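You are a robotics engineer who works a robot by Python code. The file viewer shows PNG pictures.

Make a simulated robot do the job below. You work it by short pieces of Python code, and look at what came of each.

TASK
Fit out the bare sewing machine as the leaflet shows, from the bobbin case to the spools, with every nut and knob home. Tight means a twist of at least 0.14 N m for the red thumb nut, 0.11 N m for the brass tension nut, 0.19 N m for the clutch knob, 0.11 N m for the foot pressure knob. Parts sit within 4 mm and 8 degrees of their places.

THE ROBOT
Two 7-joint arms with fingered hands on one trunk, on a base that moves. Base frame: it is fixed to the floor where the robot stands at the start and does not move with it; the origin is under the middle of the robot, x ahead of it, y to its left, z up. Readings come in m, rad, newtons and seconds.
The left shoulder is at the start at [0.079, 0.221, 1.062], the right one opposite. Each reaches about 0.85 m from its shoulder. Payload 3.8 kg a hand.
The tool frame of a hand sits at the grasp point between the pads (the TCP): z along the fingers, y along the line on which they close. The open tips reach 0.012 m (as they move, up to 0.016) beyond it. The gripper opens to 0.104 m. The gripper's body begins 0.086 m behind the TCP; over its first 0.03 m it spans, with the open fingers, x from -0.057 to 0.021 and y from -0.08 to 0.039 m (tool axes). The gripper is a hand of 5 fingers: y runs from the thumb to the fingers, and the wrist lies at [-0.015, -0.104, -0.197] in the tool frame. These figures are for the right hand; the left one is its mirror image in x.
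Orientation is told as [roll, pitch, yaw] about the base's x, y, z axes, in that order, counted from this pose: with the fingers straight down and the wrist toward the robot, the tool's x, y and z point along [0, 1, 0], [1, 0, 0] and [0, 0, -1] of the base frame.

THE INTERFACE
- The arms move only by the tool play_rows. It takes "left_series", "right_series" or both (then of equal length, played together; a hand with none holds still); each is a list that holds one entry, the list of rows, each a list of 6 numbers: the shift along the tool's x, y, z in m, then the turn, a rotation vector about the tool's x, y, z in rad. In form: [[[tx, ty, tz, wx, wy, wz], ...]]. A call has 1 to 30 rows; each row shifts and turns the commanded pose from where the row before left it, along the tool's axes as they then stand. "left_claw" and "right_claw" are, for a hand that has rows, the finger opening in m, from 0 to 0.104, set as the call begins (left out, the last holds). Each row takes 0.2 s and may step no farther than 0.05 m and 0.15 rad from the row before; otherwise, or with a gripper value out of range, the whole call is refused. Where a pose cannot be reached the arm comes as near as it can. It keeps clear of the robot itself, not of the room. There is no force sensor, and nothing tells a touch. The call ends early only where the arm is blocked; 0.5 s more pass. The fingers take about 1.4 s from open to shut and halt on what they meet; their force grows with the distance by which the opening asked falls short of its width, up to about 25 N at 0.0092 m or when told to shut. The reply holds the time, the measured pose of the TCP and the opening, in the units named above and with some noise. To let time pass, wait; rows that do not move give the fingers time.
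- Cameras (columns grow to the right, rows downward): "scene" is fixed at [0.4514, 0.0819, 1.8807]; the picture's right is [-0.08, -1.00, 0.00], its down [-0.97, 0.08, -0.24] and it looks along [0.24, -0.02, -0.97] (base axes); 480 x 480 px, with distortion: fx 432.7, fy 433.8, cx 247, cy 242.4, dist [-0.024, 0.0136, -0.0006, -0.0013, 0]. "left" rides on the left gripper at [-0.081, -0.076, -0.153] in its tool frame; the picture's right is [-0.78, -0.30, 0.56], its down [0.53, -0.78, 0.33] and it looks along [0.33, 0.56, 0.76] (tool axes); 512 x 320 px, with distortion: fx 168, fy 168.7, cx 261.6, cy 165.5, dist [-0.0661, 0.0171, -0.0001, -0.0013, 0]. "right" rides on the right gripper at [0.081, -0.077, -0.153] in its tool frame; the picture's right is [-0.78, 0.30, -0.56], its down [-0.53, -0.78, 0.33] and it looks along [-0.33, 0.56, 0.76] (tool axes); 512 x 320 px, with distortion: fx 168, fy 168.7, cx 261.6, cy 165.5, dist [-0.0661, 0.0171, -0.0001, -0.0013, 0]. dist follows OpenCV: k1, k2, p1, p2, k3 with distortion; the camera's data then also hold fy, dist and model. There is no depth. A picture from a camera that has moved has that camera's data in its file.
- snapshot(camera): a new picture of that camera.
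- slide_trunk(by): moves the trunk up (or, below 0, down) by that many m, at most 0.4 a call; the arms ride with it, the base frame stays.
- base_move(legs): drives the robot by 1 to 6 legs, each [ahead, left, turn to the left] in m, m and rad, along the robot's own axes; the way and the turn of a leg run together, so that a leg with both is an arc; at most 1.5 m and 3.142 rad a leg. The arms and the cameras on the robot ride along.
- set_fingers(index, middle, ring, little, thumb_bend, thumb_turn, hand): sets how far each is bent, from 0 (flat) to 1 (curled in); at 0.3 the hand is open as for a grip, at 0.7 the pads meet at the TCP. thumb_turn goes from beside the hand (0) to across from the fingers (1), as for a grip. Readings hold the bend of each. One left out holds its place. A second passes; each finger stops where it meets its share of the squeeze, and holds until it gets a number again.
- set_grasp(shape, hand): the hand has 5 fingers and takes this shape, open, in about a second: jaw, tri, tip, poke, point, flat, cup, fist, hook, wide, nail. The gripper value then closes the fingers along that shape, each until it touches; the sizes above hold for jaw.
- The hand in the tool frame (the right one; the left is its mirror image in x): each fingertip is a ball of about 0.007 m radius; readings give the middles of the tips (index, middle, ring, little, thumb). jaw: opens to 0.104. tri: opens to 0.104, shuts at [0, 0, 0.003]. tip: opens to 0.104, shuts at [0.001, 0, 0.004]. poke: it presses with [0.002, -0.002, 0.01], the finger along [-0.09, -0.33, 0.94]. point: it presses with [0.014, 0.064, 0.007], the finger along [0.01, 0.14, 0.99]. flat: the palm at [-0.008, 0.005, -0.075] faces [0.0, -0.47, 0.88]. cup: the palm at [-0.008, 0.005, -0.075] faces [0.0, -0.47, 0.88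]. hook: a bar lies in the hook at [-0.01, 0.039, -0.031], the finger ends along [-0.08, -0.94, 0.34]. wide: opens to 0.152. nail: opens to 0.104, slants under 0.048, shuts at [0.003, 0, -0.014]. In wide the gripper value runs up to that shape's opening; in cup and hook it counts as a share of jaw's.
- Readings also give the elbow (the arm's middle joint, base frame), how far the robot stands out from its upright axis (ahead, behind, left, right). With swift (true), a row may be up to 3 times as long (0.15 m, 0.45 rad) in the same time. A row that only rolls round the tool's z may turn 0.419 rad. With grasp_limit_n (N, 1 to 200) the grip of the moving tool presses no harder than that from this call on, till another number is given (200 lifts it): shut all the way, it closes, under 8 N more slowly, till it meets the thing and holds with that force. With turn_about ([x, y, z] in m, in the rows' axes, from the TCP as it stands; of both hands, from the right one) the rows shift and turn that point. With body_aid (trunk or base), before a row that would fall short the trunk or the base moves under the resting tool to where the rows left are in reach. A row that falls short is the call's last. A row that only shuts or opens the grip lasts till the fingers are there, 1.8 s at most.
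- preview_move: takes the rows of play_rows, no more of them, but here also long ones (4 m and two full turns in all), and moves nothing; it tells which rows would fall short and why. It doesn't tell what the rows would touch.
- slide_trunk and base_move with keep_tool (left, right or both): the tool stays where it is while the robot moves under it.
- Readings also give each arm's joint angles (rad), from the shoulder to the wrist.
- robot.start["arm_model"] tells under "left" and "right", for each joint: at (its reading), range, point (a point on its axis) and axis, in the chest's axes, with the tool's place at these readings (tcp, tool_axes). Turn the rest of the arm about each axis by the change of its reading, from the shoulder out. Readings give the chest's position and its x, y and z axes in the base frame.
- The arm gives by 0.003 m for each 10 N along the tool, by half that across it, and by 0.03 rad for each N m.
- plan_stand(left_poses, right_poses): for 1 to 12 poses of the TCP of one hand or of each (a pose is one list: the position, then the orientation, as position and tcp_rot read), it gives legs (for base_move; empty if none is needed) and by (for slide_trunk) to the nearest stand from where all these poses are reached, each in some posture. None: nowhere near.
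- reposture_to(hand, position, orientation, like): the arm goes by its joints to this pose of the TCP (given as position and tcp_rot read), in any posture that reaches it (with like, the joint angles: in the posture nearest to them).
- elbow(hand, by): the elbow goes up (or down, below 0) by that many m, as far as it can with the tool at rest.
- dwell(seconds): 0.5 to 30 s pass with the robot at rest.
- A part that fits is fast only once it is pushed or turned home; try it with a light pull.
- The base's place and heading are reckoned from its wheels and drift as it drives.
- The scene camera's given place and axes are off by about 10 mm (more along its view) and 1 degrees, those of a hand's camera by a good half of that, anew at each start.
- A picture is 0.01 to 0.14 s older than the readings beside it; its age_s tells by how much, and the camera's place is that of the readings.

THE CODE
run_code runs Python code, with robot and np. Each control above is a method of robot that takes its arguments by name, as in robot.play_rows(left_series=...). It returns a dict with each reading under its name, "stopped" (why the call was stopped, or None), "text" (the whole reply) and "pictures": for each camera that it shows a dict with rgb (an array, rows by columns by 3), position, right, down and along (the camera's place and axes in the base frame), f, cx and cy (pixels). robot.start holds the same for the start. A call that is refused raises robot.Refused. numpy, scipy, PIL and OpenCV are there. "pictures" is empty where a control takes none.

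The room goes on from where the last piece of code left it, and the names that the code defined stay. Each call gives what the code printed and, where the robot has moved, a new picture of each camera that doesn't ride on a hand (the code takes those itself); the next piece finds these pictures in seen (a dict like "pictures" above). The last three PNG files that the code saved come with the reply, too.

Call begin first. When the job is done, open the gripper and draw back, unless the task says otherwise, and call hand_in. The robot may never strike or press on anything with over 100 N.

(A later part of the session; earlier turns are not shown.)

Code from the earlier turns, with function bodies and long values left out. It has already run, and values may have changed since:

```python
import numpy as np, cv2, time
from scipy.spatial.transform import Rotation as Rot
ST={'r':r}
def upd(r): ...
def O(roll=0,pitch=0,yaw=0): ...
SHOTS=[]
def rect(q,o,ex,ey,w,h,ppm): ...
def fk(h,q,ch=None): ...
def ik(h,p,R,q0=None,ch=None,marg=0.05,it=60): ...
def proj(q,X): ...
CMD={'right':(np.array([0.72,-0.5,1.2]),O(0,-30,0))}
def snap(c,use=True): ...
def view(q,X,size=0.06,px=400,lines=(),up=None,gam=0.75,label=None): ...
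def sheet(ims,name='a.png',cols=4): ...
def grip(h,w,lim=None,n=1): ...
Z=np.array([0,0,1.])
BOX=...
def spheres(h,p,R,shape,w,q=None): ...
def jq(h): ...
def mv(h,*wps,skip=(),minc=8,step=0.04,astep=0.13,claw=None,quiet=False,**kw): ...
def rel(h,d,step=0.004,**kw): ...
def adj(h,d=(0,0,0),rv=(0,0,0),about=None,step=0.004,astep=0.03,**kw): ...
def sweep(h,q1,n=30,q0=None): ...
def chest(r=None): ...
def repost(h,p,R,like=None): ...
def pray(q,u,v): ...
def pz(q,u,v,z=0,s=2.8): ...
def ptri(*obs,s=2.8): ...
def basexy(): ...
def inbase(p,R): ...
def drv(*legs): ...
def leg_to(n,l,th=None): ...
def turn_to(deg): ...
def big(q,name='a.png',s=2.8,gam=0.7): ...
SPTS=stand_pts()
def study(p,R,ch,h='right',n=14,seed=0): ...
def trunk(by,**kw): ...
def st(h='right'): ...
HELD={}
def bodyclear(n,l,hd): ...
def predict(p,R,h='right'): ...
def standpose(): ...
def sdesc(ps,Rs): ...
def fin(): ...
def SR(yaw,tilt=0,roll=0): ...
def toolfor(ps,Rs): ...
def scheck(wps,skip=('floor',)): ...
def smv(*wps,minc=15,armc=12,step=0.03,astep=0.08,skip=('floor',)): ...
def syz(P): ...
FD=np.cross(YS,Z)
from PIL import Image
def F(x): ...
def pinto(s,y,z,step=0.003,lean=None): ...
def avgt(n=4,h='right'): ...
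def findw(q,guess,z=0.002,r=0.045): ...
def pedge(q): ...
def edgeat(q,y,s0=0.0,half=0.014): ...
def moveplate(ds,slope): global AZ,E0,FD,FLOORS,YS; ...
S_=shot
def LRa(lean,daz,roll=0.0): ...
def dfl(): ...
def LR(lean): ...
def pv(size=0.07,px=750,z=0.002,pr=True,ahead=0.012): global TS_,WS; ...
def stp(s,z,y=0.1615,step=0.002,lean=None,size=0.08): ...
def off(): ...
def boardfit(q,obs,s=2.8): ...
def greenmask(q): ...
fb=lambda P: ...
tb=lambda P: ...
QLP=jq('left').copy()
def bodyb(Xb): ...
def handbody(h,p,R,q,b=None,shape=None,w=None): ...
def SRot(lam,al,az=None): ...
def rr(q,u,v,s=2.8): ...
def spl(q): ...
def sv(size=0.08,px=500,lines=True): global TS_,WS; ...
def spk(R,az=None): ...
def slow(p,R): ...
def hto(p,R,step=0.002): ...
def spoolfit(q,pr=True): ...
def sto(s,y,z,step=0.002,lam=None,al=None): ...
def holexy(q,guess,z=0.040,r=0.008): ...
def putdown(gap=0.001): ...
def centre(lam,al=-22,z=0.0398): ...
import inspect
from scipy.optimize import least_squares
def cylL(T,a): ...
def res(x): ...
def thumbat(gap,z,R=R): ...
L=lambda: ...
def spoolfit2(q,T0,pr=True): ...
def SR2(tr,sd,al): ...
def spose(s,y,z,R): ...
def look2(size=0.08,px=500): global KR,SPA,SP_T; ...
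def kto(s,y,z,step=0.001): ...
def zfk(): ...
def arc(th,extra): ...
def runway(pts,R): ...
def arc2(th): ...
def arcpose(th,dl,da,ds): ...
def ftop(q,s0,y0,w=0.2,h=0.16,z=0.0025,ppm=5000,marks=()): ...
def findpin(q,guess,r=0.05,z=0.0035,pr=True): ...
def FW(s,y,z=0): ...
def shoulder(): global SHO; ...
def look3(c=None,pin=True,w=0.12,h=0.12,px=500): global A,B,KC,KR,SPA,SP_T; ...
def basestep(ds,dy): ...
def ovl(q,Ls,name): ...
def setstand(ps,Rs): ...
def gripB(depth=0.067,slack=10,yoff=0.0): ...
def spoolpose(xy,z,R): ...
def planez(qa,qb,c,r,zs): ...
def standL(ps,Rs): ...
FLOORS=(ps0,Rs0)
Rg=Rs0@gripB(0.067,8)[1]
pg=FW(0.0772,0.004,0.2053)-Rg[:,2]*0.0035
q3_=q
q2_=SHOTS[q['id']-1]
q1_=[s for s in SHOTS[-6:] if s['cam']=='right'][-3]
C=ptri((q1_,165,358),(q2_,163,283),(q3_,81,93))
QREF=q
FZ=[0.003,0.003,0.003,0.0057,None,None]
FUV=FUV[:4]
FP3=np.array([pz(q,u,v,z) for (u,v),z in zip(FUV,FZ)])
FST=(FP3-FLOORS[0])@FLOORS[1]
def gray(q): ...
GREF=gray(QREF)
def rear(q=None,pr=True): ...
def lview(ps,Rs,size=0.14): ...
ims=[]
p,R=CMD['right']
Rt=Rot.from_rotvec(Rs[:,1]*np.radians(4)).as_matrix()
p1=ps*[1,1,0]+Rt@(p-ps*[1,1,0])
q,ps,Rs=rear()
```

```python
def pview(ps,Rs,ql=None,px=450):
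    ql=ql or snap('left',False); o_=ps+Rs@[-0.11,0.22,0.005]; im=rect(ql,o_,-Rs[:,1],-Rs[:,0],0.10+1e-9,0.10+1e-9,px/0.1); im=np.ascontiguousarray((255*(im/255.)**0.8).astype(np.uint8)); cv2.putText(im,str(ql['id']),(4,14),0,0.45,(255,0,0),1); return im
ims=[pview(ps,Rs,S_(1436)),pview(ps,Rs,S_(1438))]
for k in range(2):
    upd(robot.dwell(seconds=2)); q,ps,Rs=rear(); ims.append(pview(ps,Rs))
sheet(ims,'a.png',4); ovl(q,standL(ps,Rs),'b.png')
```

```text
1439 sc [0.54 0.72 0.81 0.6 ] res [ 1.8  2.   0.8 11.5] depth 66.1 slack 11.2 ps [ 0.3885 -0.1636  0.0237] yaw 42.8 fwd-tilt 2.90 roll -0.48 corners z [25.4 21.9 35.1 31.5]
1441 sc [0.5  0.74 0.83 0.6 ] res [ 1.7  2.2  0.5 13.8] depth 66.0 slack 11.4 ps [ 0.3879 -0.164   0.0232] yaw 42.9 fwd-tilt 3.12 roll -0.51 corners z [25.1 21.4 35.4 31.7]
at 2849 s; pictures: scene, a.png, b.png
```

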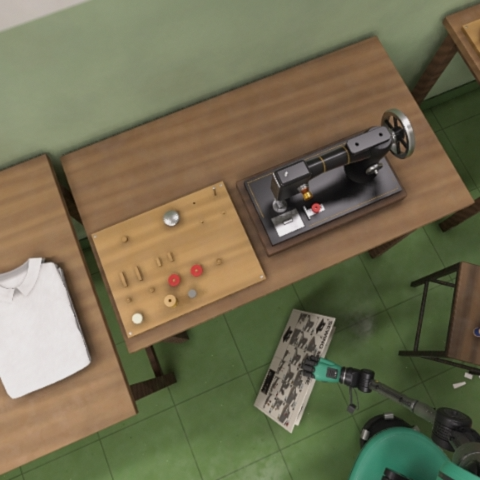

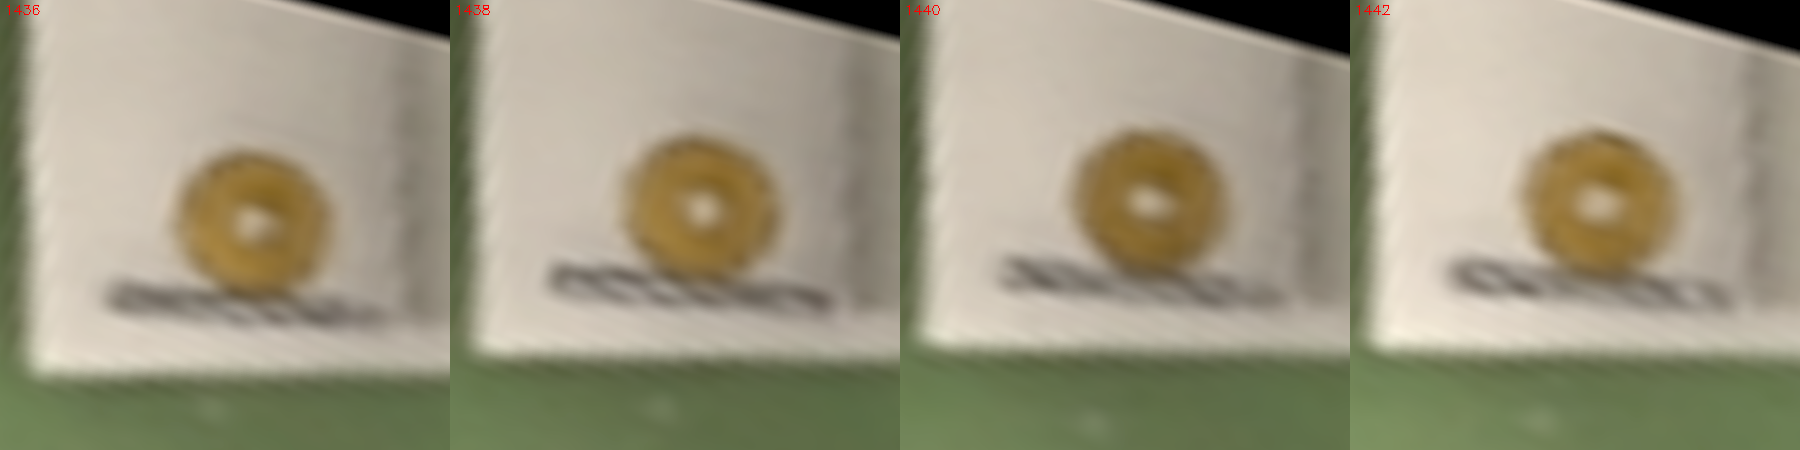

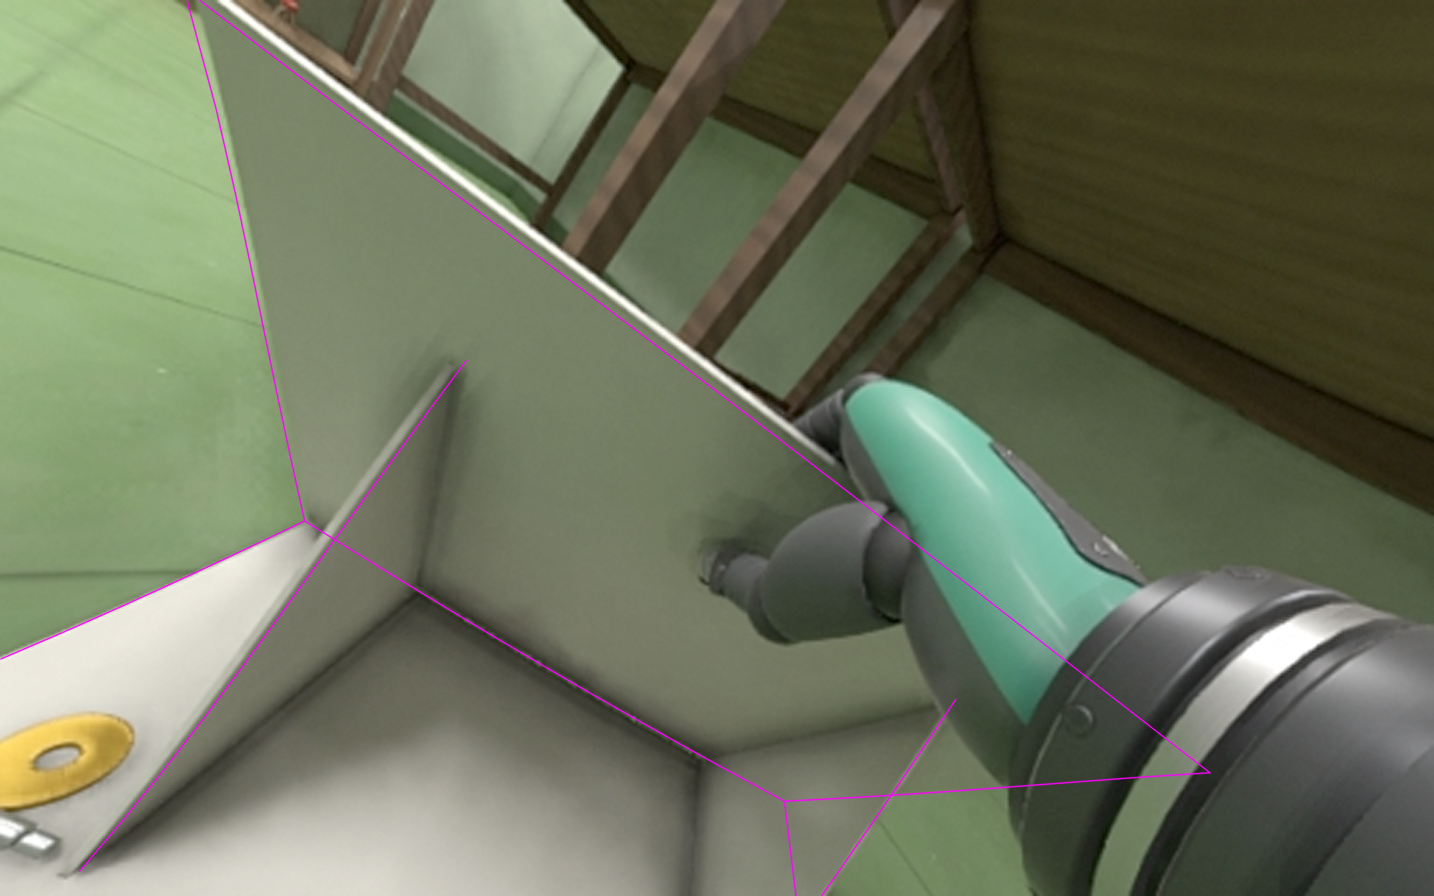

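```python
QREF=q; GREF=gray(q); FUV=np.array([(304,521),(417,592),(703,764),(70,872)],float)
def onplate(q,u,v,ps,Rs,z=0.003):
    o_,d=pray(q,(u+0.5)/2.8-0.5,(v+0.5)/2.8-0.5); o_=Rs.T@(o_-ps); d=Rs.T@d; return o_+d*(z-o_[2])/d[2]
print([(onplate(q,u,v,ps,Rs)*1e3).round(1) for u,v in FUV],FST*1e3)
FST[3]=[-0.178,0.1265,0.003]
src=inspect.getsource(rear).replace('; w[3]=0',''); exec(src)
q,ps,Rs=rear(q); q,ps,Rs=rear(q)
adj('right',d=Z*0.03,rv=Rs[:,1]*np.radians(3.5),step=0.003,astep=0.008); upd(robot.dwell(seconds=1)); q,ps,Rs=rear()
sheet([pview(ps,Rs),cv2.resize(big(q,None),(720,450))[:,:450]],'a.png',2); st('left')
```

```text
[array([ -0.5, 211.2,   3. ]), array([ -1.6, 123.6,   3. ]), array([  -6.7, -127. ,    3. ]), array([-177.6,  128.6,    3. ])] [[   1.5451  211.808     3.    ]
 [  -1.4179  124.509     3.    ]
 [  -5.3373 -123.4323    3.    ]
 [-145.2715  152.391     5.7   ]]
1441 sc [1. 1. 1. 1.] res [2.8 0.8 2.9 1.5] depth 66.9 slack 12.1 ps [ 0.387  -0.1658  0.0234] yaw 42.3 fwd-tilt 3.69 roll -0.66 corners z [25.8 21.  38.  33.2]
1441 sc [1. 1. 1. 1.] res [2.6 0.8 2.2 1.1] depth 67.5 slack 12.3 ps [ 0.3868 -0.166   0.024 ] yaw 42.3 fwd-tilt 3.85 roll -0.84 corners z [27.1 20.9 39.8 33.6]
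1443 sc [0.96 0.96 0.91 0.98] res [3.2 0.4 2.2 1. ] depth 67.9 slack 11.5 ps [ 0.3805 -0.1736  0.0493] yaw 41.8 fwd-tilt 6.70 roll -0.83 corners z [52.4 46.3 74.6 68.5]
[-0.066  0.094  0.538] [-113.4   72.5  -46.7] [ 1.11  0.72 -0.75  1.25  1.8  -2.01  0.75] elb [-0.3   0.15  0.69] [(323, 'side', 'cam'), (379, 'sideleg', 'cam')] 0.8903
at 2853 s; pictures: scene, a.png
```

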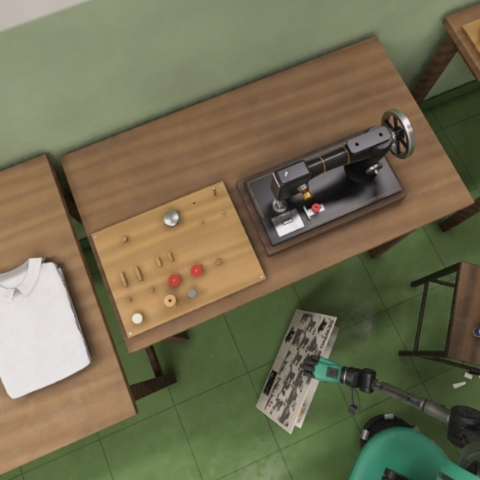

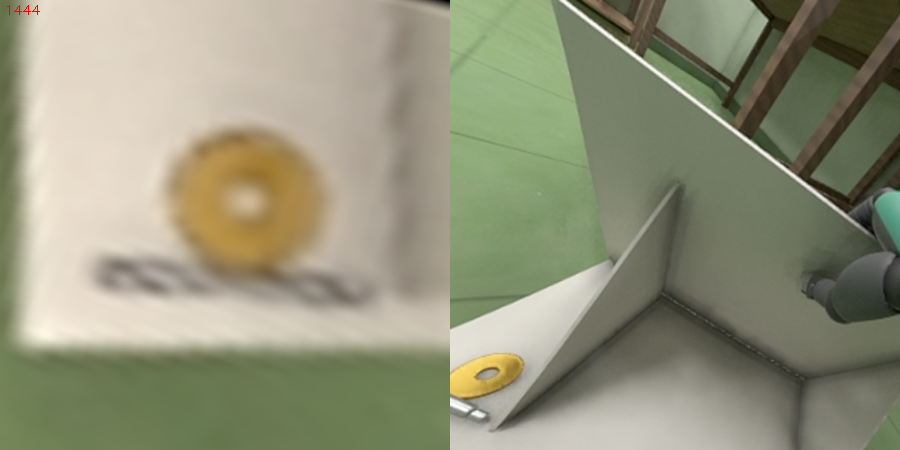

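```python
ims=[]
p,R=CMD['right']; smv((p-FD*0.025+Z*0.05,R),step=0.008); q,ps,Rs=rear()
trunk(0.10); q,ps,Rs=rear(); ims.append(pview(ps,Rs))
if 3<np.degrees(np.arcsin(-Rs[2,0]))<11:
    trunk(0.17); q,ps,Rs=rear(); ims.append(pview(ps,Rs))
ims.append(cv2.resize(big(q,None),(720,450))[:,:450]); sheet(ims,'a.png',3); st('right'); st('left'); print(scheck([CMD['right']]))
```

```text
stand clr (171.4, 'body') [ 0.293 -0.25   0.317] [  1.  -34.7  51.9] [ 0.04  0.5  -0.11  1.5  -0.02  0.32  0.42] elb [-0.01 -0.58  0.63] [(130, 'stool', 'arm'), (223, 'blueS', 'arm')] 0.8903
1445 sc [0.84 0.96 0.91 0.95] res [5.  1.6 1.9 1.5] depth 67.8 slack 10.6 ps [ 0.3698 -0.1895  0.1025] yaw 41.5 fwd-tilt 5.38 roll -0.60 corners z [104.7 100.3 122.5 118.1]
trunk (np.float64(0.0663), np.float64(1.0144), np.float64(18.97)) [-0.101, 0.356] stands [0.666, 0.364, 0.417, 0.416]
1446 sc [0.73 0.96 0.89 0.96] res [6.3 2.4 2.4 1.6] depth 67.7 slack 11.8 ps [ 0.3674 -0.195   0.1983] yaw 41.0 fwd-tilt 6.95 roll -0.97 corners z [201.8 194.7 224.8 217.7]
trunk (np.float64(-0.0001), np.float64(1.1985), np.float64(5.37)) [-0.271, 0.186] stands [0.664, 0.364, 0.388, 0.409]
1448 sc [0.78 0.95 0.9  0.94] res [6.6 2.2 2.7 1.8] depth 68.0 slack 11.4 ps [ 0.3697 -0.1927  0.3696] yaw 41.2 fwd-tilt 6.33 roll -1.01 corners z [373.3 365.9 394.2 386.8]
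[ 0.293 -0.251  0.584] [  1.1 -34.6  51.9] [ 0.16  0.43 -0.39  0.85  0.05  0.47  0.42] elb [-0.   -0.55  0.93] [(237, 'table', 'little'), (244, 'apron', 'little')] 1.1985
[-0.058  0.101  0.88 ] [-87.   69.9 -21.2] [ 1.21  0.37 -1.14  0.4   1.8  -2.01  0.33] elb [-0.24  0.08  1.08] [(355, 'side', 'cam'), (460, 'sideleg', 'cam')] 1.1985
(143.1, 'apron')
at 2859 s; pictures: scene, a.png
```

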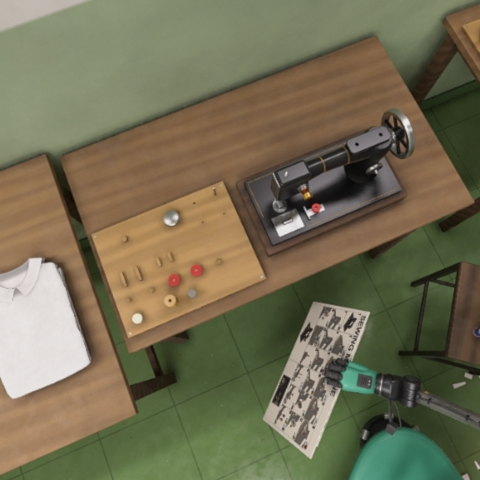

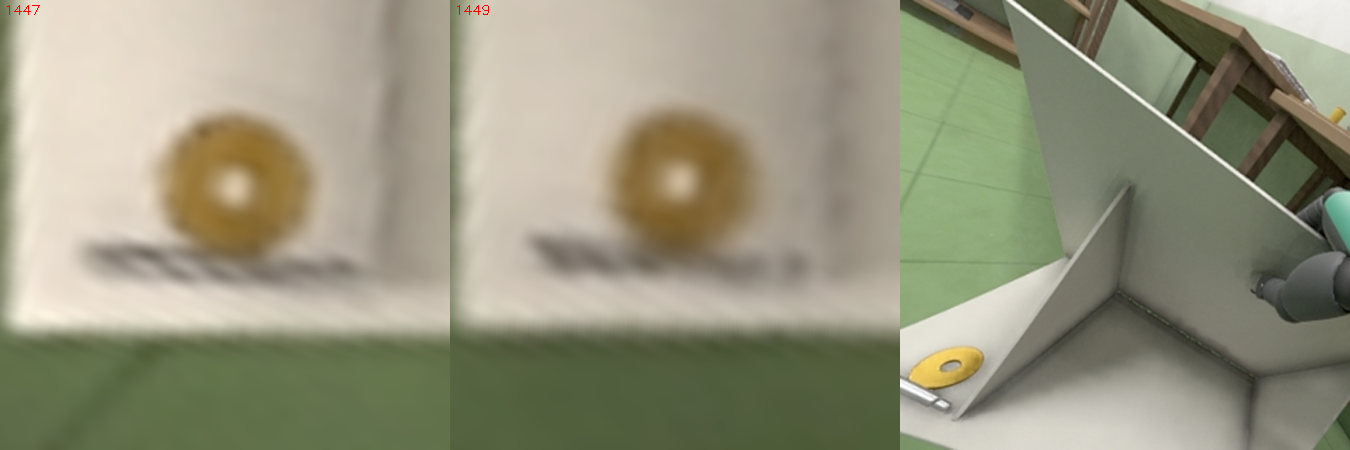

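```python
print(QLP)
for pb in ([0.36,0.45,0.98],[0.4,0.5,0.95]):
    p1,R1=inbase(pb,O(0,-35,0)); print(study(p1,R1,chest(),h='left',n=8)[:3])
W=[toolfor([0.385,-0.15,0.55],SR(33,7.5,-1)),toolfor([0.40,-0.09,0.72],SR(25,8,-1)),toolfor([0.42,-0.05,0.88],SR(20,8.5,-1))]
print(scheck(W),[predict(*w) for w in W])
```

```text
[-0.26   0.581  0.086  1.511  0.625 -0.26   0.546]
[((686, 'side', 'index'), array([-1.09,  0.62,  1.01,  2.35,  1.38, -0.32, -0.28]), array([-0.67, -0.13,  1.1 ])), ((686, 'side', 'index'), array([ 1.57,  2.34, -1.94,  2.35, -0.97, -0.06,  2.29]), array([-0.68, -0.09,  1.2 ])), ((686, 'side', 'index'), array([-1.08,  0.62,  1.  ,  2.35,  1.38, -0.33, -0.28]), array([-0.67, -0.13,  1.09]))]
[((680, 'side', 'index'), array([-1.09,  0.85,  0.94,  2.08, -1.43,  0.18,  2.59]), array([-0.66, -0.07,  1.11])), ((680, 'side', 'index'), array([ 1.88,  2.22, -2.13,  2.08, -1.07,  0.07,  2.31]), array([-0.66, -0.05,  1.15])), ((680, 'side', 'index'), array([-1.09,  0.85,  0.94,  2.08,  1.71, -0.19, -0.55]), array([-0.66, -0.07,  1.11]))]
(74.4, 'table') [(np.float64(0.0001), array([-0.06,  0.41, -0.13,  1.71,  0.08, -0.28,  0.34]), array([-0.04, -0.58,  0.92]), [(222, 'table', 'little'), (247, 'apron', 'little')]), (np.float64(0.0), array([ 0.23,  0.2 , -0.14,  1.97, -0.1 , -0.89,  0.35]), array([-0.02, -0.49,  0.91]), [(284, 'table', 'ring'), (302, 'board', 'ring')]), (np.float64(0.0001), array([ 0.72,  0.18, -0.26,  1.88, -0.13, -1.32,  0.42]), array([ 0.07, -0.4 ,  0.98]), [(394, 'table', 'ring'), (401, 'board', 'ring')])]
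at 2859 s; pictures: none, as the robot has not moved
```

```python
ims=[]
for w in W:
    smv(w,step=0.014,astep=0.02); q,ps,Rs=rear(); ims.append(cv2.resize(big(q,None),(720,450))[:,:450])
    if not 3.5<np.degrees(np.arcsin(-Rs[2,0]))<12: break
ims.append(pview(ps,Rs)); sheet(ims,'a.png',4)
```

```text
stand clr (94.2, 'apron') [ 0.304 -0.194  0.768] [  1.2 -33.5  43.6] [-0.06  0.42 -0.13  1.72  0.06 -0.29  0.37] elb [-0.04 -0.59  0.93] [(225, 'table', 'little'), (249, 'apron', 'little')] 1.1985
1450 sc [0.69 0.94 0.83 0.87] res [10.4  4.9  4.1  2.8] depth 66.9 slack 11.1 ps [ 0.3897 -0.1482  0.5525] yaw 32.9 fwd-tilt 6.98 roll -1.53 corners z [558.1 546.9 581.2 569.9]
stand clr (70.5, 'table') [ 0.313 -0.119  0.938] [  1.3 -32.8  35.6] [ 0.24  0.22 -0.15  1.97 -0.1  -0.9   0.37] elb [-0.02 -0.49  0.92] [(287, 'table', 'ring'), (305, 'board', 'ring')] 1.1985
1451 sc [0.66 0.83 0.74 0.89] res [10.8  3.6  4.   3.4] depth 67.1 slack 11.8 ps [ 0.4026 -0.0869  0.7224] yaw 24.5 fwd-tilt 8.29 roll -1.28 corners z [727.2 717.7 754.6 745.1]
stand clr (72.0, 'table') [ 0.333 -0.071  1.099] [  1.6 -32.4  30.5] [ 0.74  0.21 -0.28  1.88 -0.1  -1.32  0.45] elb [ 0.07 -0.41  0.98] [(397, 'table', 'ring'), (403, 'board', 'ring')] 1.1985
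1452 sc [0.6  0.83 0.59 0.84] res [40.  19.4  5.4 15.3] depth 75.0 slack 8.0 ps [ 0.4255 -0.0494  0.8909] yaw 17.7 fwd-tilt 5.38 roll 2.13 corners z [883.1 898.8 900.9 916.6]
at 2869 s; pictures: scene, a.png
```

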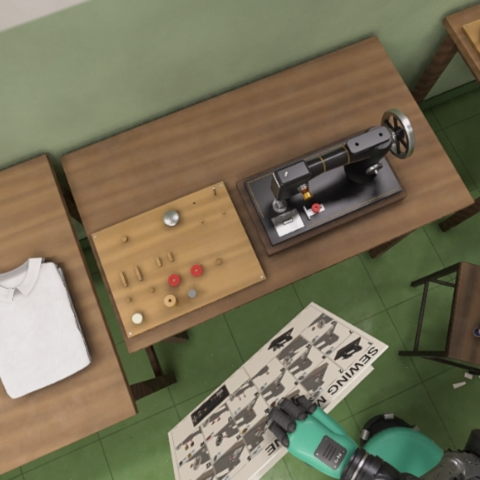

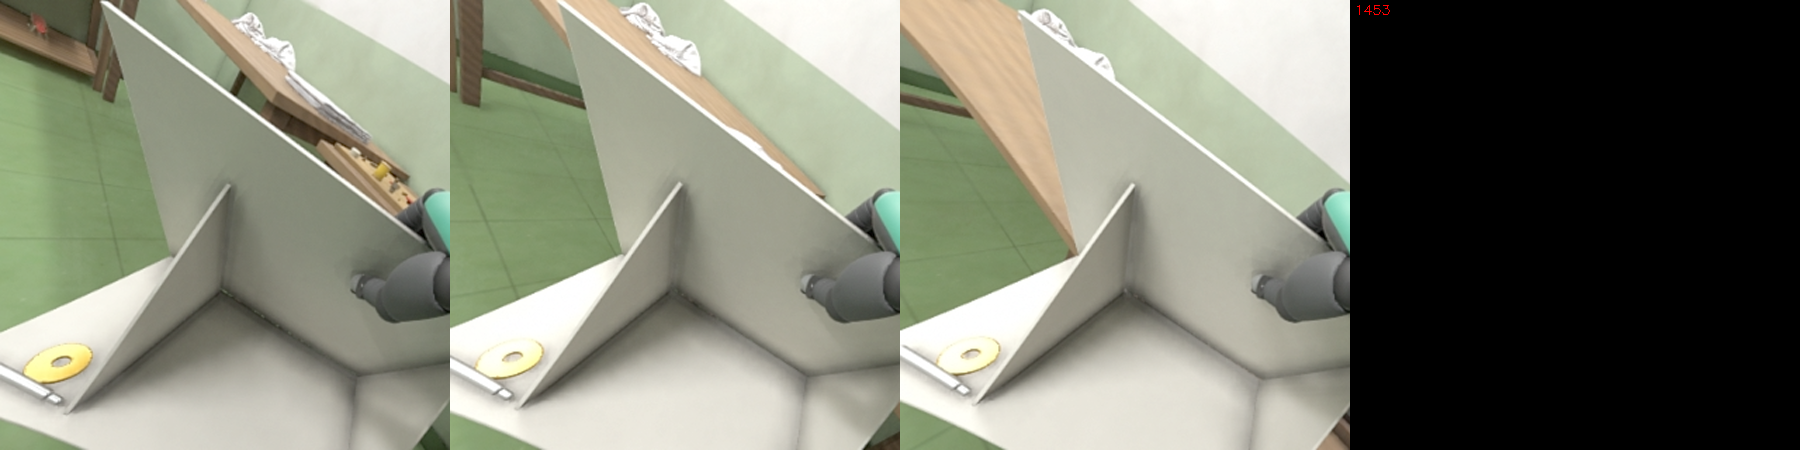

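```python
ovl(q,standL(ps,Rs),'a.png'); fin()
```

```text
w 0.0001 tips y [ 6.5  5.4  1.3  0.3 -6.4] z [  4.3   3.9  -0.6 -12.6   2.2]
at 2869 s; pictures: a.png
```

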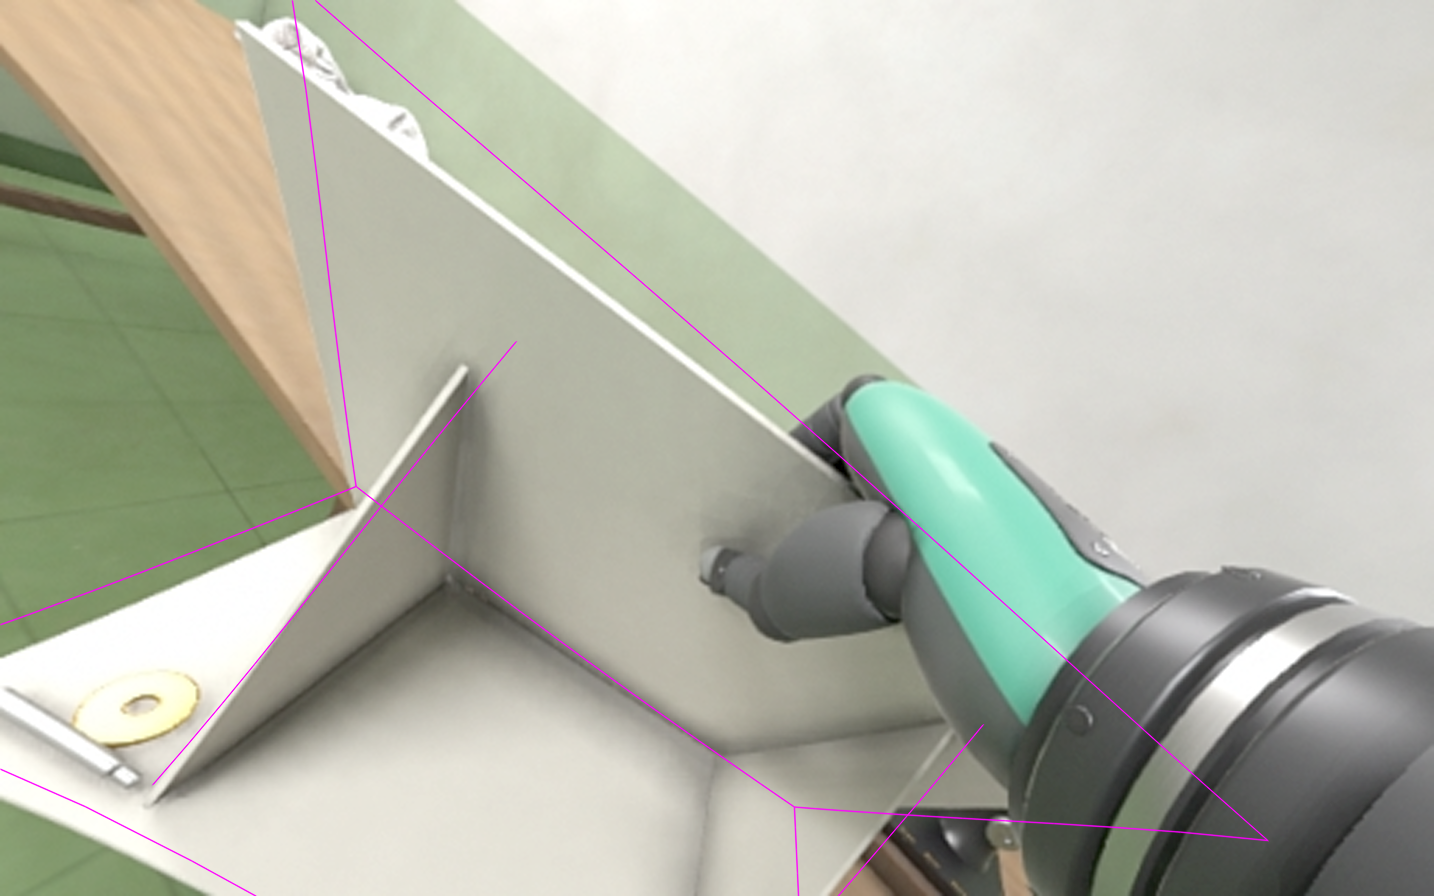

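```python
GT=ptri((q1_,378,537),(q2_,397,498),(q3_,411,436),(S_(1427),426,373)); print(syz(GT)*1e3)
FST=np.array([(C-FLOORS[0])@FLOORS[1],FST[1],FST[2],FST[3],(GT-FLOORS[0])@FLOORS[1]]); print(FST*1e3)
def rearfit(q,obs,w=None,pr=True):
    global QREF,GREF,FUV
    p,R=q['vp'],q['vR']; ps,Rs=p+R@HELD['p'],R@HELD['R']; piv=p+R@[0,0,0.0035]; obs=np.array(obs,float); w=np.ones(len(obs)) if w is None else w
    def P(x): Rd=Rot.from_rotvec(x[:3]).as_matrix(); return piv+x[3:]+Rd@(ps-piv),Rd@Rs
    def F(x): a,B=P(x); return np.r_[((((proj(q,a+FST@B.T)+0.5)*2.8-0.5)-obs)*w[:,None]).ravel()/1.5,x[3:]/0.01]
    s=least_squares(F,np.zeros(6),x_scale=0.001,loss='soft_l1'); ps,Rs=P(s.x); res=((proj(q,ps+FST@Rs.T)+0.5)*2.8-0.5)-obs
    HELD.update(p=R.T@(ps-p),R=R.T@Rs); g=HELD['R'].T@(np.array([0,0,0.0035])-HELD['p']); up=HELD['R']@[-0.5,0,0.866]
    if pr: print(q['id'],'res',np.abs(res).max(1).round(1),'depth %.1f y %.1f off %.1f slack %.1f twist %.1f'%((0.3-g@[-0.5,0,0.866])*1e3,g[1]*1e3,g@[0.866,0,0.5]*1e3,np.degrees(np.arctan2(up[1],-up[2])),np.degrees(np.arcsin(HELD['R'][1,1]))),sdesc(ps,Rs))
    QREF=q; GREF=gray(q); FUV=np.where((np.abs(res).max(1)<6)[:,None],obs,obs+res); return q,ps,Rs
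def rear(q=None,pr=True):
    q=q or snap('right',False); G=gray(q); obs=[]; sc=[]
    for (u,v) in np.round(FUV).astype(int):
        T=GREF[v+120-30:v+120+31,u+120-30:u+120+31]; M=cv2.matchTemplate(G[v+120-70:v+120+71,u+120-70:u+120+71],T,cv2.TM_CCOEFF_NORMED); j,i=np.unravel_index(M.argmax(),M.shape); obs.append((u+i-40,v+j-40)); sc.append(M.max())
    if pr: print(np.round(sc,2),end=' ')
    return rearfit(q,obs,np.where(np.array(sc)>0.6,1.0,0.1),pr)
q,ps,Rs=rearfit(q,[(241,25),(449,580),(716,753),(150,803),(463,368)]); q,ps,Rs=rearfit(q,[(241,25),(449,580),(716,753),(150,803),(463,368)]); ovl(q,standL(ps,Rs),'a.png')
print([(onplate(q,u,v,ps,Rs,0.0055)*1e3).round(1) for u,v in((141,704),(138,781),(5,692))])
```

```text
[ 66.2549 125.919  210.6028]
[[-145.7099  213.4961  263.3682]
 [  -1.4179  124.509     3.    ]
 [  -5.3373 -123.4323    3.    ]
 [-178.      126.5       3.    ]
 [-122.9197  127.2132  210.6028]]
1452 res [0.7 3.8 6.2 1.  3.6] depth 64.2 y 6.4 off 6.7 slack 7.8 twist 10.9 ps [ 0.4279 -0.0508  0.8803] yaw 17.1 fwd-tilt 4.56 roll -0.60 corners z [882.5 878.1 897.6 893.2]
1452 res [0.7 3.9 6.2 0.9 3.6] depth 64.1 y 6.4 off 6.7 slack 7.8 twist 10.9 ps [ 0.4279 -0.0508  0.8803] yaw 17.1 fwd-tilt 4.55 roll -0.58 corners z [882.4 878.1 897.5 893.2]
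[array([-156.3,  163.4,    5.5]), array([-175.4,  136.3,    5.5]), array([-170.3,  195.2,    5.5])]
at 2869 s; pictures: a.png
```

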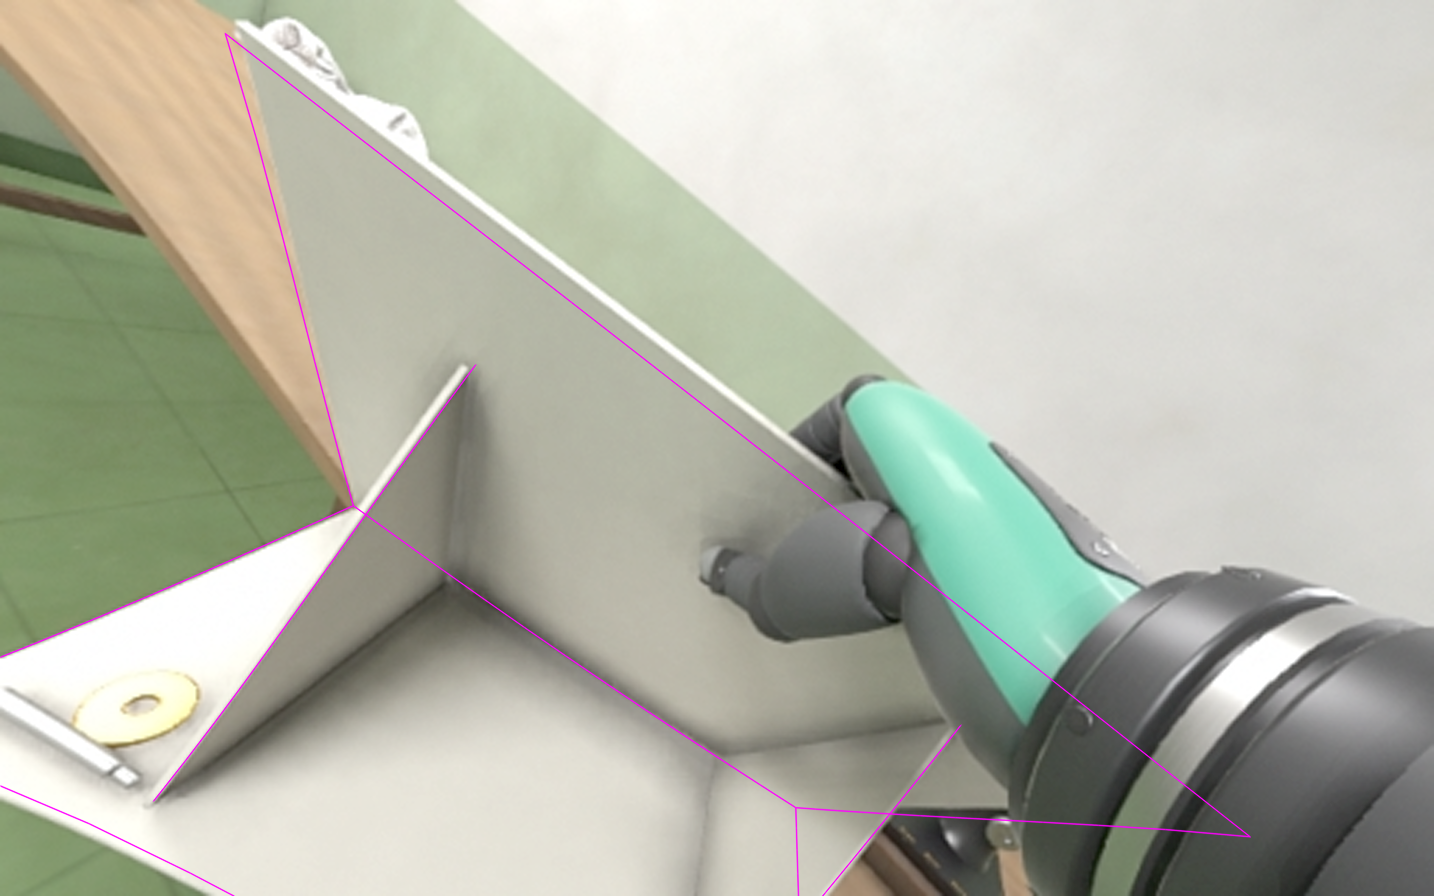

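```python
p1,R1=inbase([0.42,0.47,1.02],O(0,-30,0))
for q0 in ([0.2,0.6,0,1.8,0,-0.5,0],[0.4,0.4,-0.3,1.8,0.3,-0.8,0]):
    q1,e=ik('left',p1,R1,q0); print(q1.round(2),e,sweep('left',q1))
ps,Rs=standpose(); Xs=ps+SPTS@Rs.T; qa_=jq('left')
print(min((np.linalg.norm(spheres('left',*fk('left',qa_+(q1-qa_)*s)[:2],'tip',0.005,qa_+(q1-qa_)*s)[0][:,None]-Xs[None,::3],axis=2).min()) for s in np.linspace(0,1,12)))
```

```text
[-0.71  0.81  0.97  2.21  1.2  -0.69 -0.04] 4.442293971044915e-06 ((355.9, 'side', 'cam', 0.03), 331.0)
[-0.55  0.72  0.91  2.21  1.17 -0.82 -0.11] 8.496778272453704e-07 ((355.5, 'side', 'cam', 0.03), 328.5)
0.21350363234615105
at 2869 s; pictures: none, as the robot has not moved
```

```python
p1,R1=inbase([0.54,0.46,1.0],O(0,-30,0)); q1,e=ik('left',p1,R1,[0.2,0.6,0,1.8,0,-0.5,0]); print(q1.round(2),sweep('left',q1))
repost('left',p1,R1,q1); CMD['left']=(p1,R1); st('left'); q,ps,Rs=rear()
print([bodyclear(*basexy()[:2],h_) for h_ in (35,28,22,15)], bodyclear(-0.28,-0.1,15))
def parts(q,ps,Rs,px=360):
    im=rect(q,ps+Rs@[-0.11,0.215,0.0055],-Rs[:,1],-Rs[:,0],0.10+1e-9,0.10+1e-9,px/0.1); im=np.ascontiguousarray((255*(im/255.)**1.3).astype(np.uint8)); cv2.putText(im,str(q['id']),(4,14),0,0.45,(255,0,0),1); return im
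ims=[parts(q,ps,Rs)]
t0=ST['r']['time_s']; drv([0,0,np.radians(-12)]); print('dt',ST['r']['time_s']-t0); q,ps,Rs=rear(); ims.append(parts(q,ps,Rs))
sheet(ims,'a.png',2)
```

```text
[-0.11  0.99  0.38  1.9   0.95 -0.69  0.11] ((357.1, 'side', 'cam', 0.0), 331.0)
[-0.155  0.355  1.   ] [  0.1 -29.9  39.6] [-0.1   0.96  0.39  1.9   0.95 -0.7   0.09] elb [-0.55  0.04  1.03] [(561, 'side', 'index'), (662, 'sideleg', 'index')] 1.1971
[0.91 0.95 0.98 0.99 1.  ] 1454 res [1.  4.3 1.1 0.6 2.5] depth 63.3 y 7.1 off 7.1 slack 8.5 twist 10.3 ps [ 0.4257 -0.0517  0.8783] yaw 17.8 fwd-tilt 5.22 roll -0.73 corners z [881.  875.6 898.3 892.9]
[(137, 'redstool'), (141, 'table:stand'), (143, 'table:stand'), (128, 'table:stand')] (129, 'table:stand')
None [-0.277 -0.345  0.483]
dt 1.5
[0.64 0.94 0.97 0.98 0.99] 1455 res [1.  4.4 1.3 0.5 3. ] depth 62.5 y 6.7 off 6.2 slack 8.9 twist 10.3 ps [ 0.4701 -0.2046  0.8781] yaw 5.5 fwd-tilt 5.58 roll -1.09 corners z [882.1 874.  900.6 892.5]
at 2874 s; pictures: scene, a.png
```

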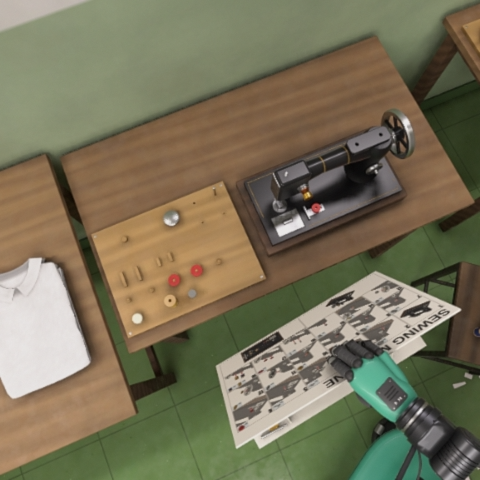

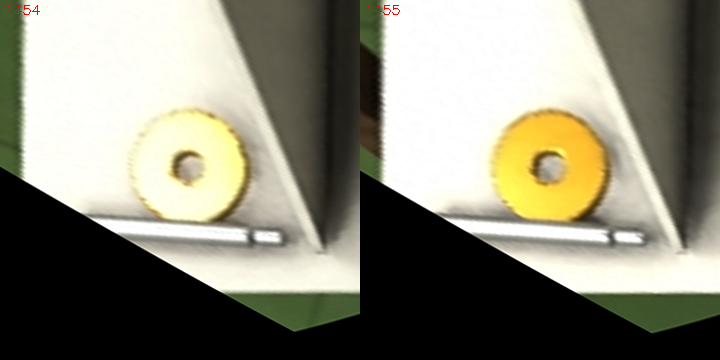

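```python
ims=[]
drv(turn_to(22)); print(min(bodyclear(-0.277,l_,22) for l_ in np.linspace(-0.345,-0.08,6)))
t0=ST['r']['time_s']; drv(leg_to(-0.277,-0.30)); print('dt',ST['r']['time_s']-t0)
t0=ST['r']['time_s']; drv(leg_to(-0.277,-0.085)); print('dt',ST['r']['time_s']-t0)
q,ps,Rs=rear(); ims.append(parts(q,ps,Rs)); sheet(ims,'a.png',1)
print([bodyclear(n_,-0.085,22) for n_ in np.linspace(-0.277,0.25,8)])
```

```text
None [-0.28  -0.342  0.39 ]
(70, 'side:stand')
None [-0.278 -0.3    0.39 ]
dt 1.5
None [-0.271 -0.086  0.388]
dt 2.400000000000091
[0.89 0.89 0.94 0.96 0.98] 1456 res [1.1 2.2 2.4 0.9 2.4] depth 61.6 y 6.9 off 7.8 slack 9.1 twist 9.0 ps [ 0.487  -0.0328  0.8788] yaw -0.7 fwd-tilt 5.05 roll -3.83 corners z [893.  864.7 909.7 881.4]
[(77, 'side:stand'), (77, 'side:stand'), (57, 'yellow:stand'), (46, 'head:stand'), (31, 'head:stand'), (32, 'head:stand'), (33, 'head:stand'), (46, 'head:stand')]
at 2879 s; pictures: scene, a.png
```

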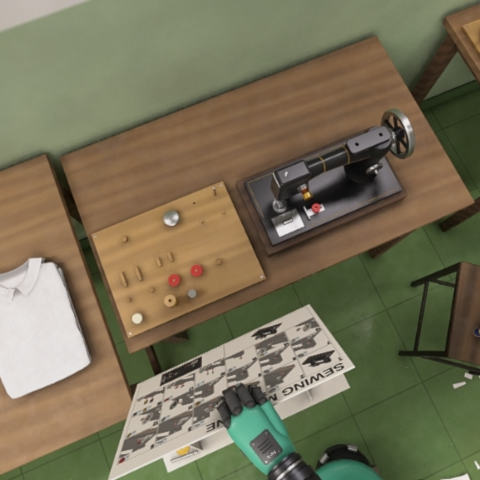

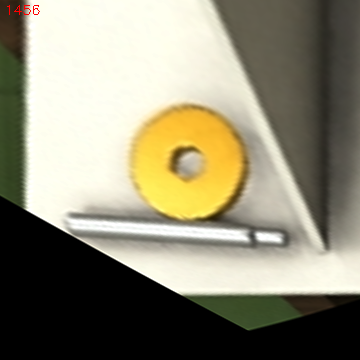

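```python
qs=snap('scene'); im=cv2.resize(qs['rgb'],None,fx=2.5,fy=2.5,interpolation=cv2.INTER_CUBIC)
def drawL(im,q,Ls,s,col=(255,0,255)):
    for L_ in Ls:
        X=np.concatenate([np.linspace(a,b,8) for a,b in zip(L_[:-1],L_[1:])]); uv=(proj(q,X)+0.5)*s-0.5; cv2.polylines(im,[np.round(uv*16).astype(np.int32)],False,col,1,cv2.LINE_AA,4)
def boxtop(k): lo,hi=BOX[k]; return [np.array([a,b,hi[2]]) for a,b in((lo[0],lo[1]),(hi[0],lo[1]),(hi[0],hi[1]),(lo[0],hi[1]),(lo[0],lo[1]))]
drawL(im,qs,standL(ps,Rs)[:2],2.5); drawL(im,qs,[boxtop(k) for k in('board','head','plinth')],2.5,(0,255,255)); Image.fromarray(im[300:,100:1100]).save('a.png')
```

```text
at 2879 s; pictures: a.png
```

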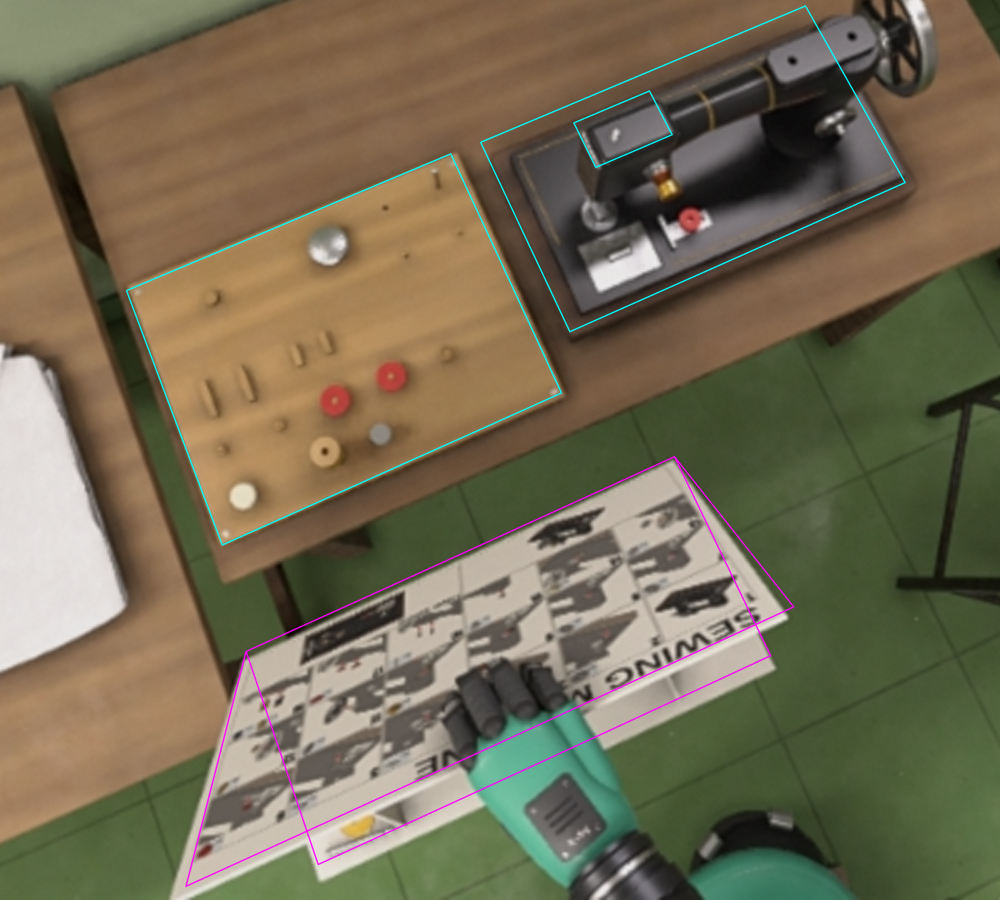

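```python
ims=[]
print([bodyclear(n_,-0.06,22) for n_ in np.linspace(-0.27,0.25,8)])
t0=ST['r']['time_s']; drv(leg_to(-0.17,-0.062)); print('dt',ST['r']['time_s']-t0); q,ps,Rs=rear(); ims.append(parts(q,ps,Rs))
sheet(ims,'a.png',1)
```

```text
[(56, 'side:stand'), (56, 'side:stand'), (56, 'side:stand'), (56, 'side:stand'), (56, 'head:stand'), (56, 'side:stand'), (56, 'side:stand'), (56, 'side:stand')]
None [-0.174 -0.059  0.39 ]
dt 2.099999999999909
[0.93 0.94 0.9  0.59 0.99] 1458 res [ 0.9  1.1  3.  15.3  1.7] depth 59.7 y 6.0 off 7.1 slack 6.4 twist 12.3 ps [ 0.5995 -0.0106  0.8833] yaw -3.9 fwd-tilt 2.02 roll -3.02 corners z [894.5 872.2 901.2 878.9]
at 2881 s; pictures: scene, a.png
```

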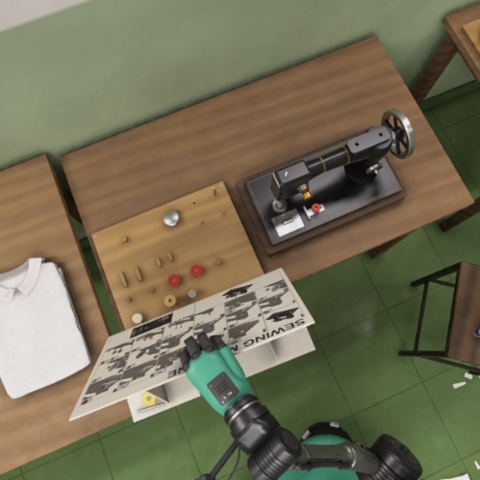

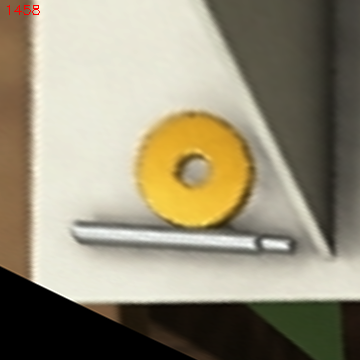

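```python
ims=[]
for k in range(4):
    p,R=CMD['right']; adj('right',d=Z*0.003,rv=R[:,0]*np.radians(4),step=0.003,astep=0.012); q,ps,Rs=rear()
    if np.degrees(np.arcsin(-Rs[2,0]))>7.5: break
ims.append(parts(q,ps,Rs)); sheet(ims,'a.png',1); ovl(q,standL(ps,Rs),'b.png'); st('right'); fin()
```

```text
[0.86 0.94 0.91 0.71 0.99] 1459 res [1.5 3.6 0.6 1.  2. ] depth 60.3 y 6.8 off 8.4 slack 7.6 twist 9.3 ps [ 0.579  -0.0153  0.8775] yaw -1.5 fwd-tilt 7.16 roll -5.37 corners z [897.3 857.7 921.  881.4]
[0.93 0.97 0.96 0.98 1.  ] 1460 res [1.  4.6 0.6 0.9 1.2] depth 60.7 y 6.6 off 9.5 slack 4.8 twist 10.0 ps [ 0.5737 -0.018   0.8797] yaw -1.6 fwd-tilt 8.25 roll -6.18 corners z [902.5 857.  929.8 884.3]
[0.494 0.013 1.106] [  1.7 -24.6  13.4] [ 0.86  0.21 -0.28  1.8  -0.   -1.48  0.42] elb [ 0.17 -0.22  1.01] [(310, 'yellow', 'mid'), (321, 'foot', 'mid')] 1.1974
  w 0.0001 tips y [ 6.4  4.3  2.   0.9 -6.6] z [  4.    3.7  -0.8 -13.3   3.6]
at 2884 s; pictures: scene, a.png, b.png
```

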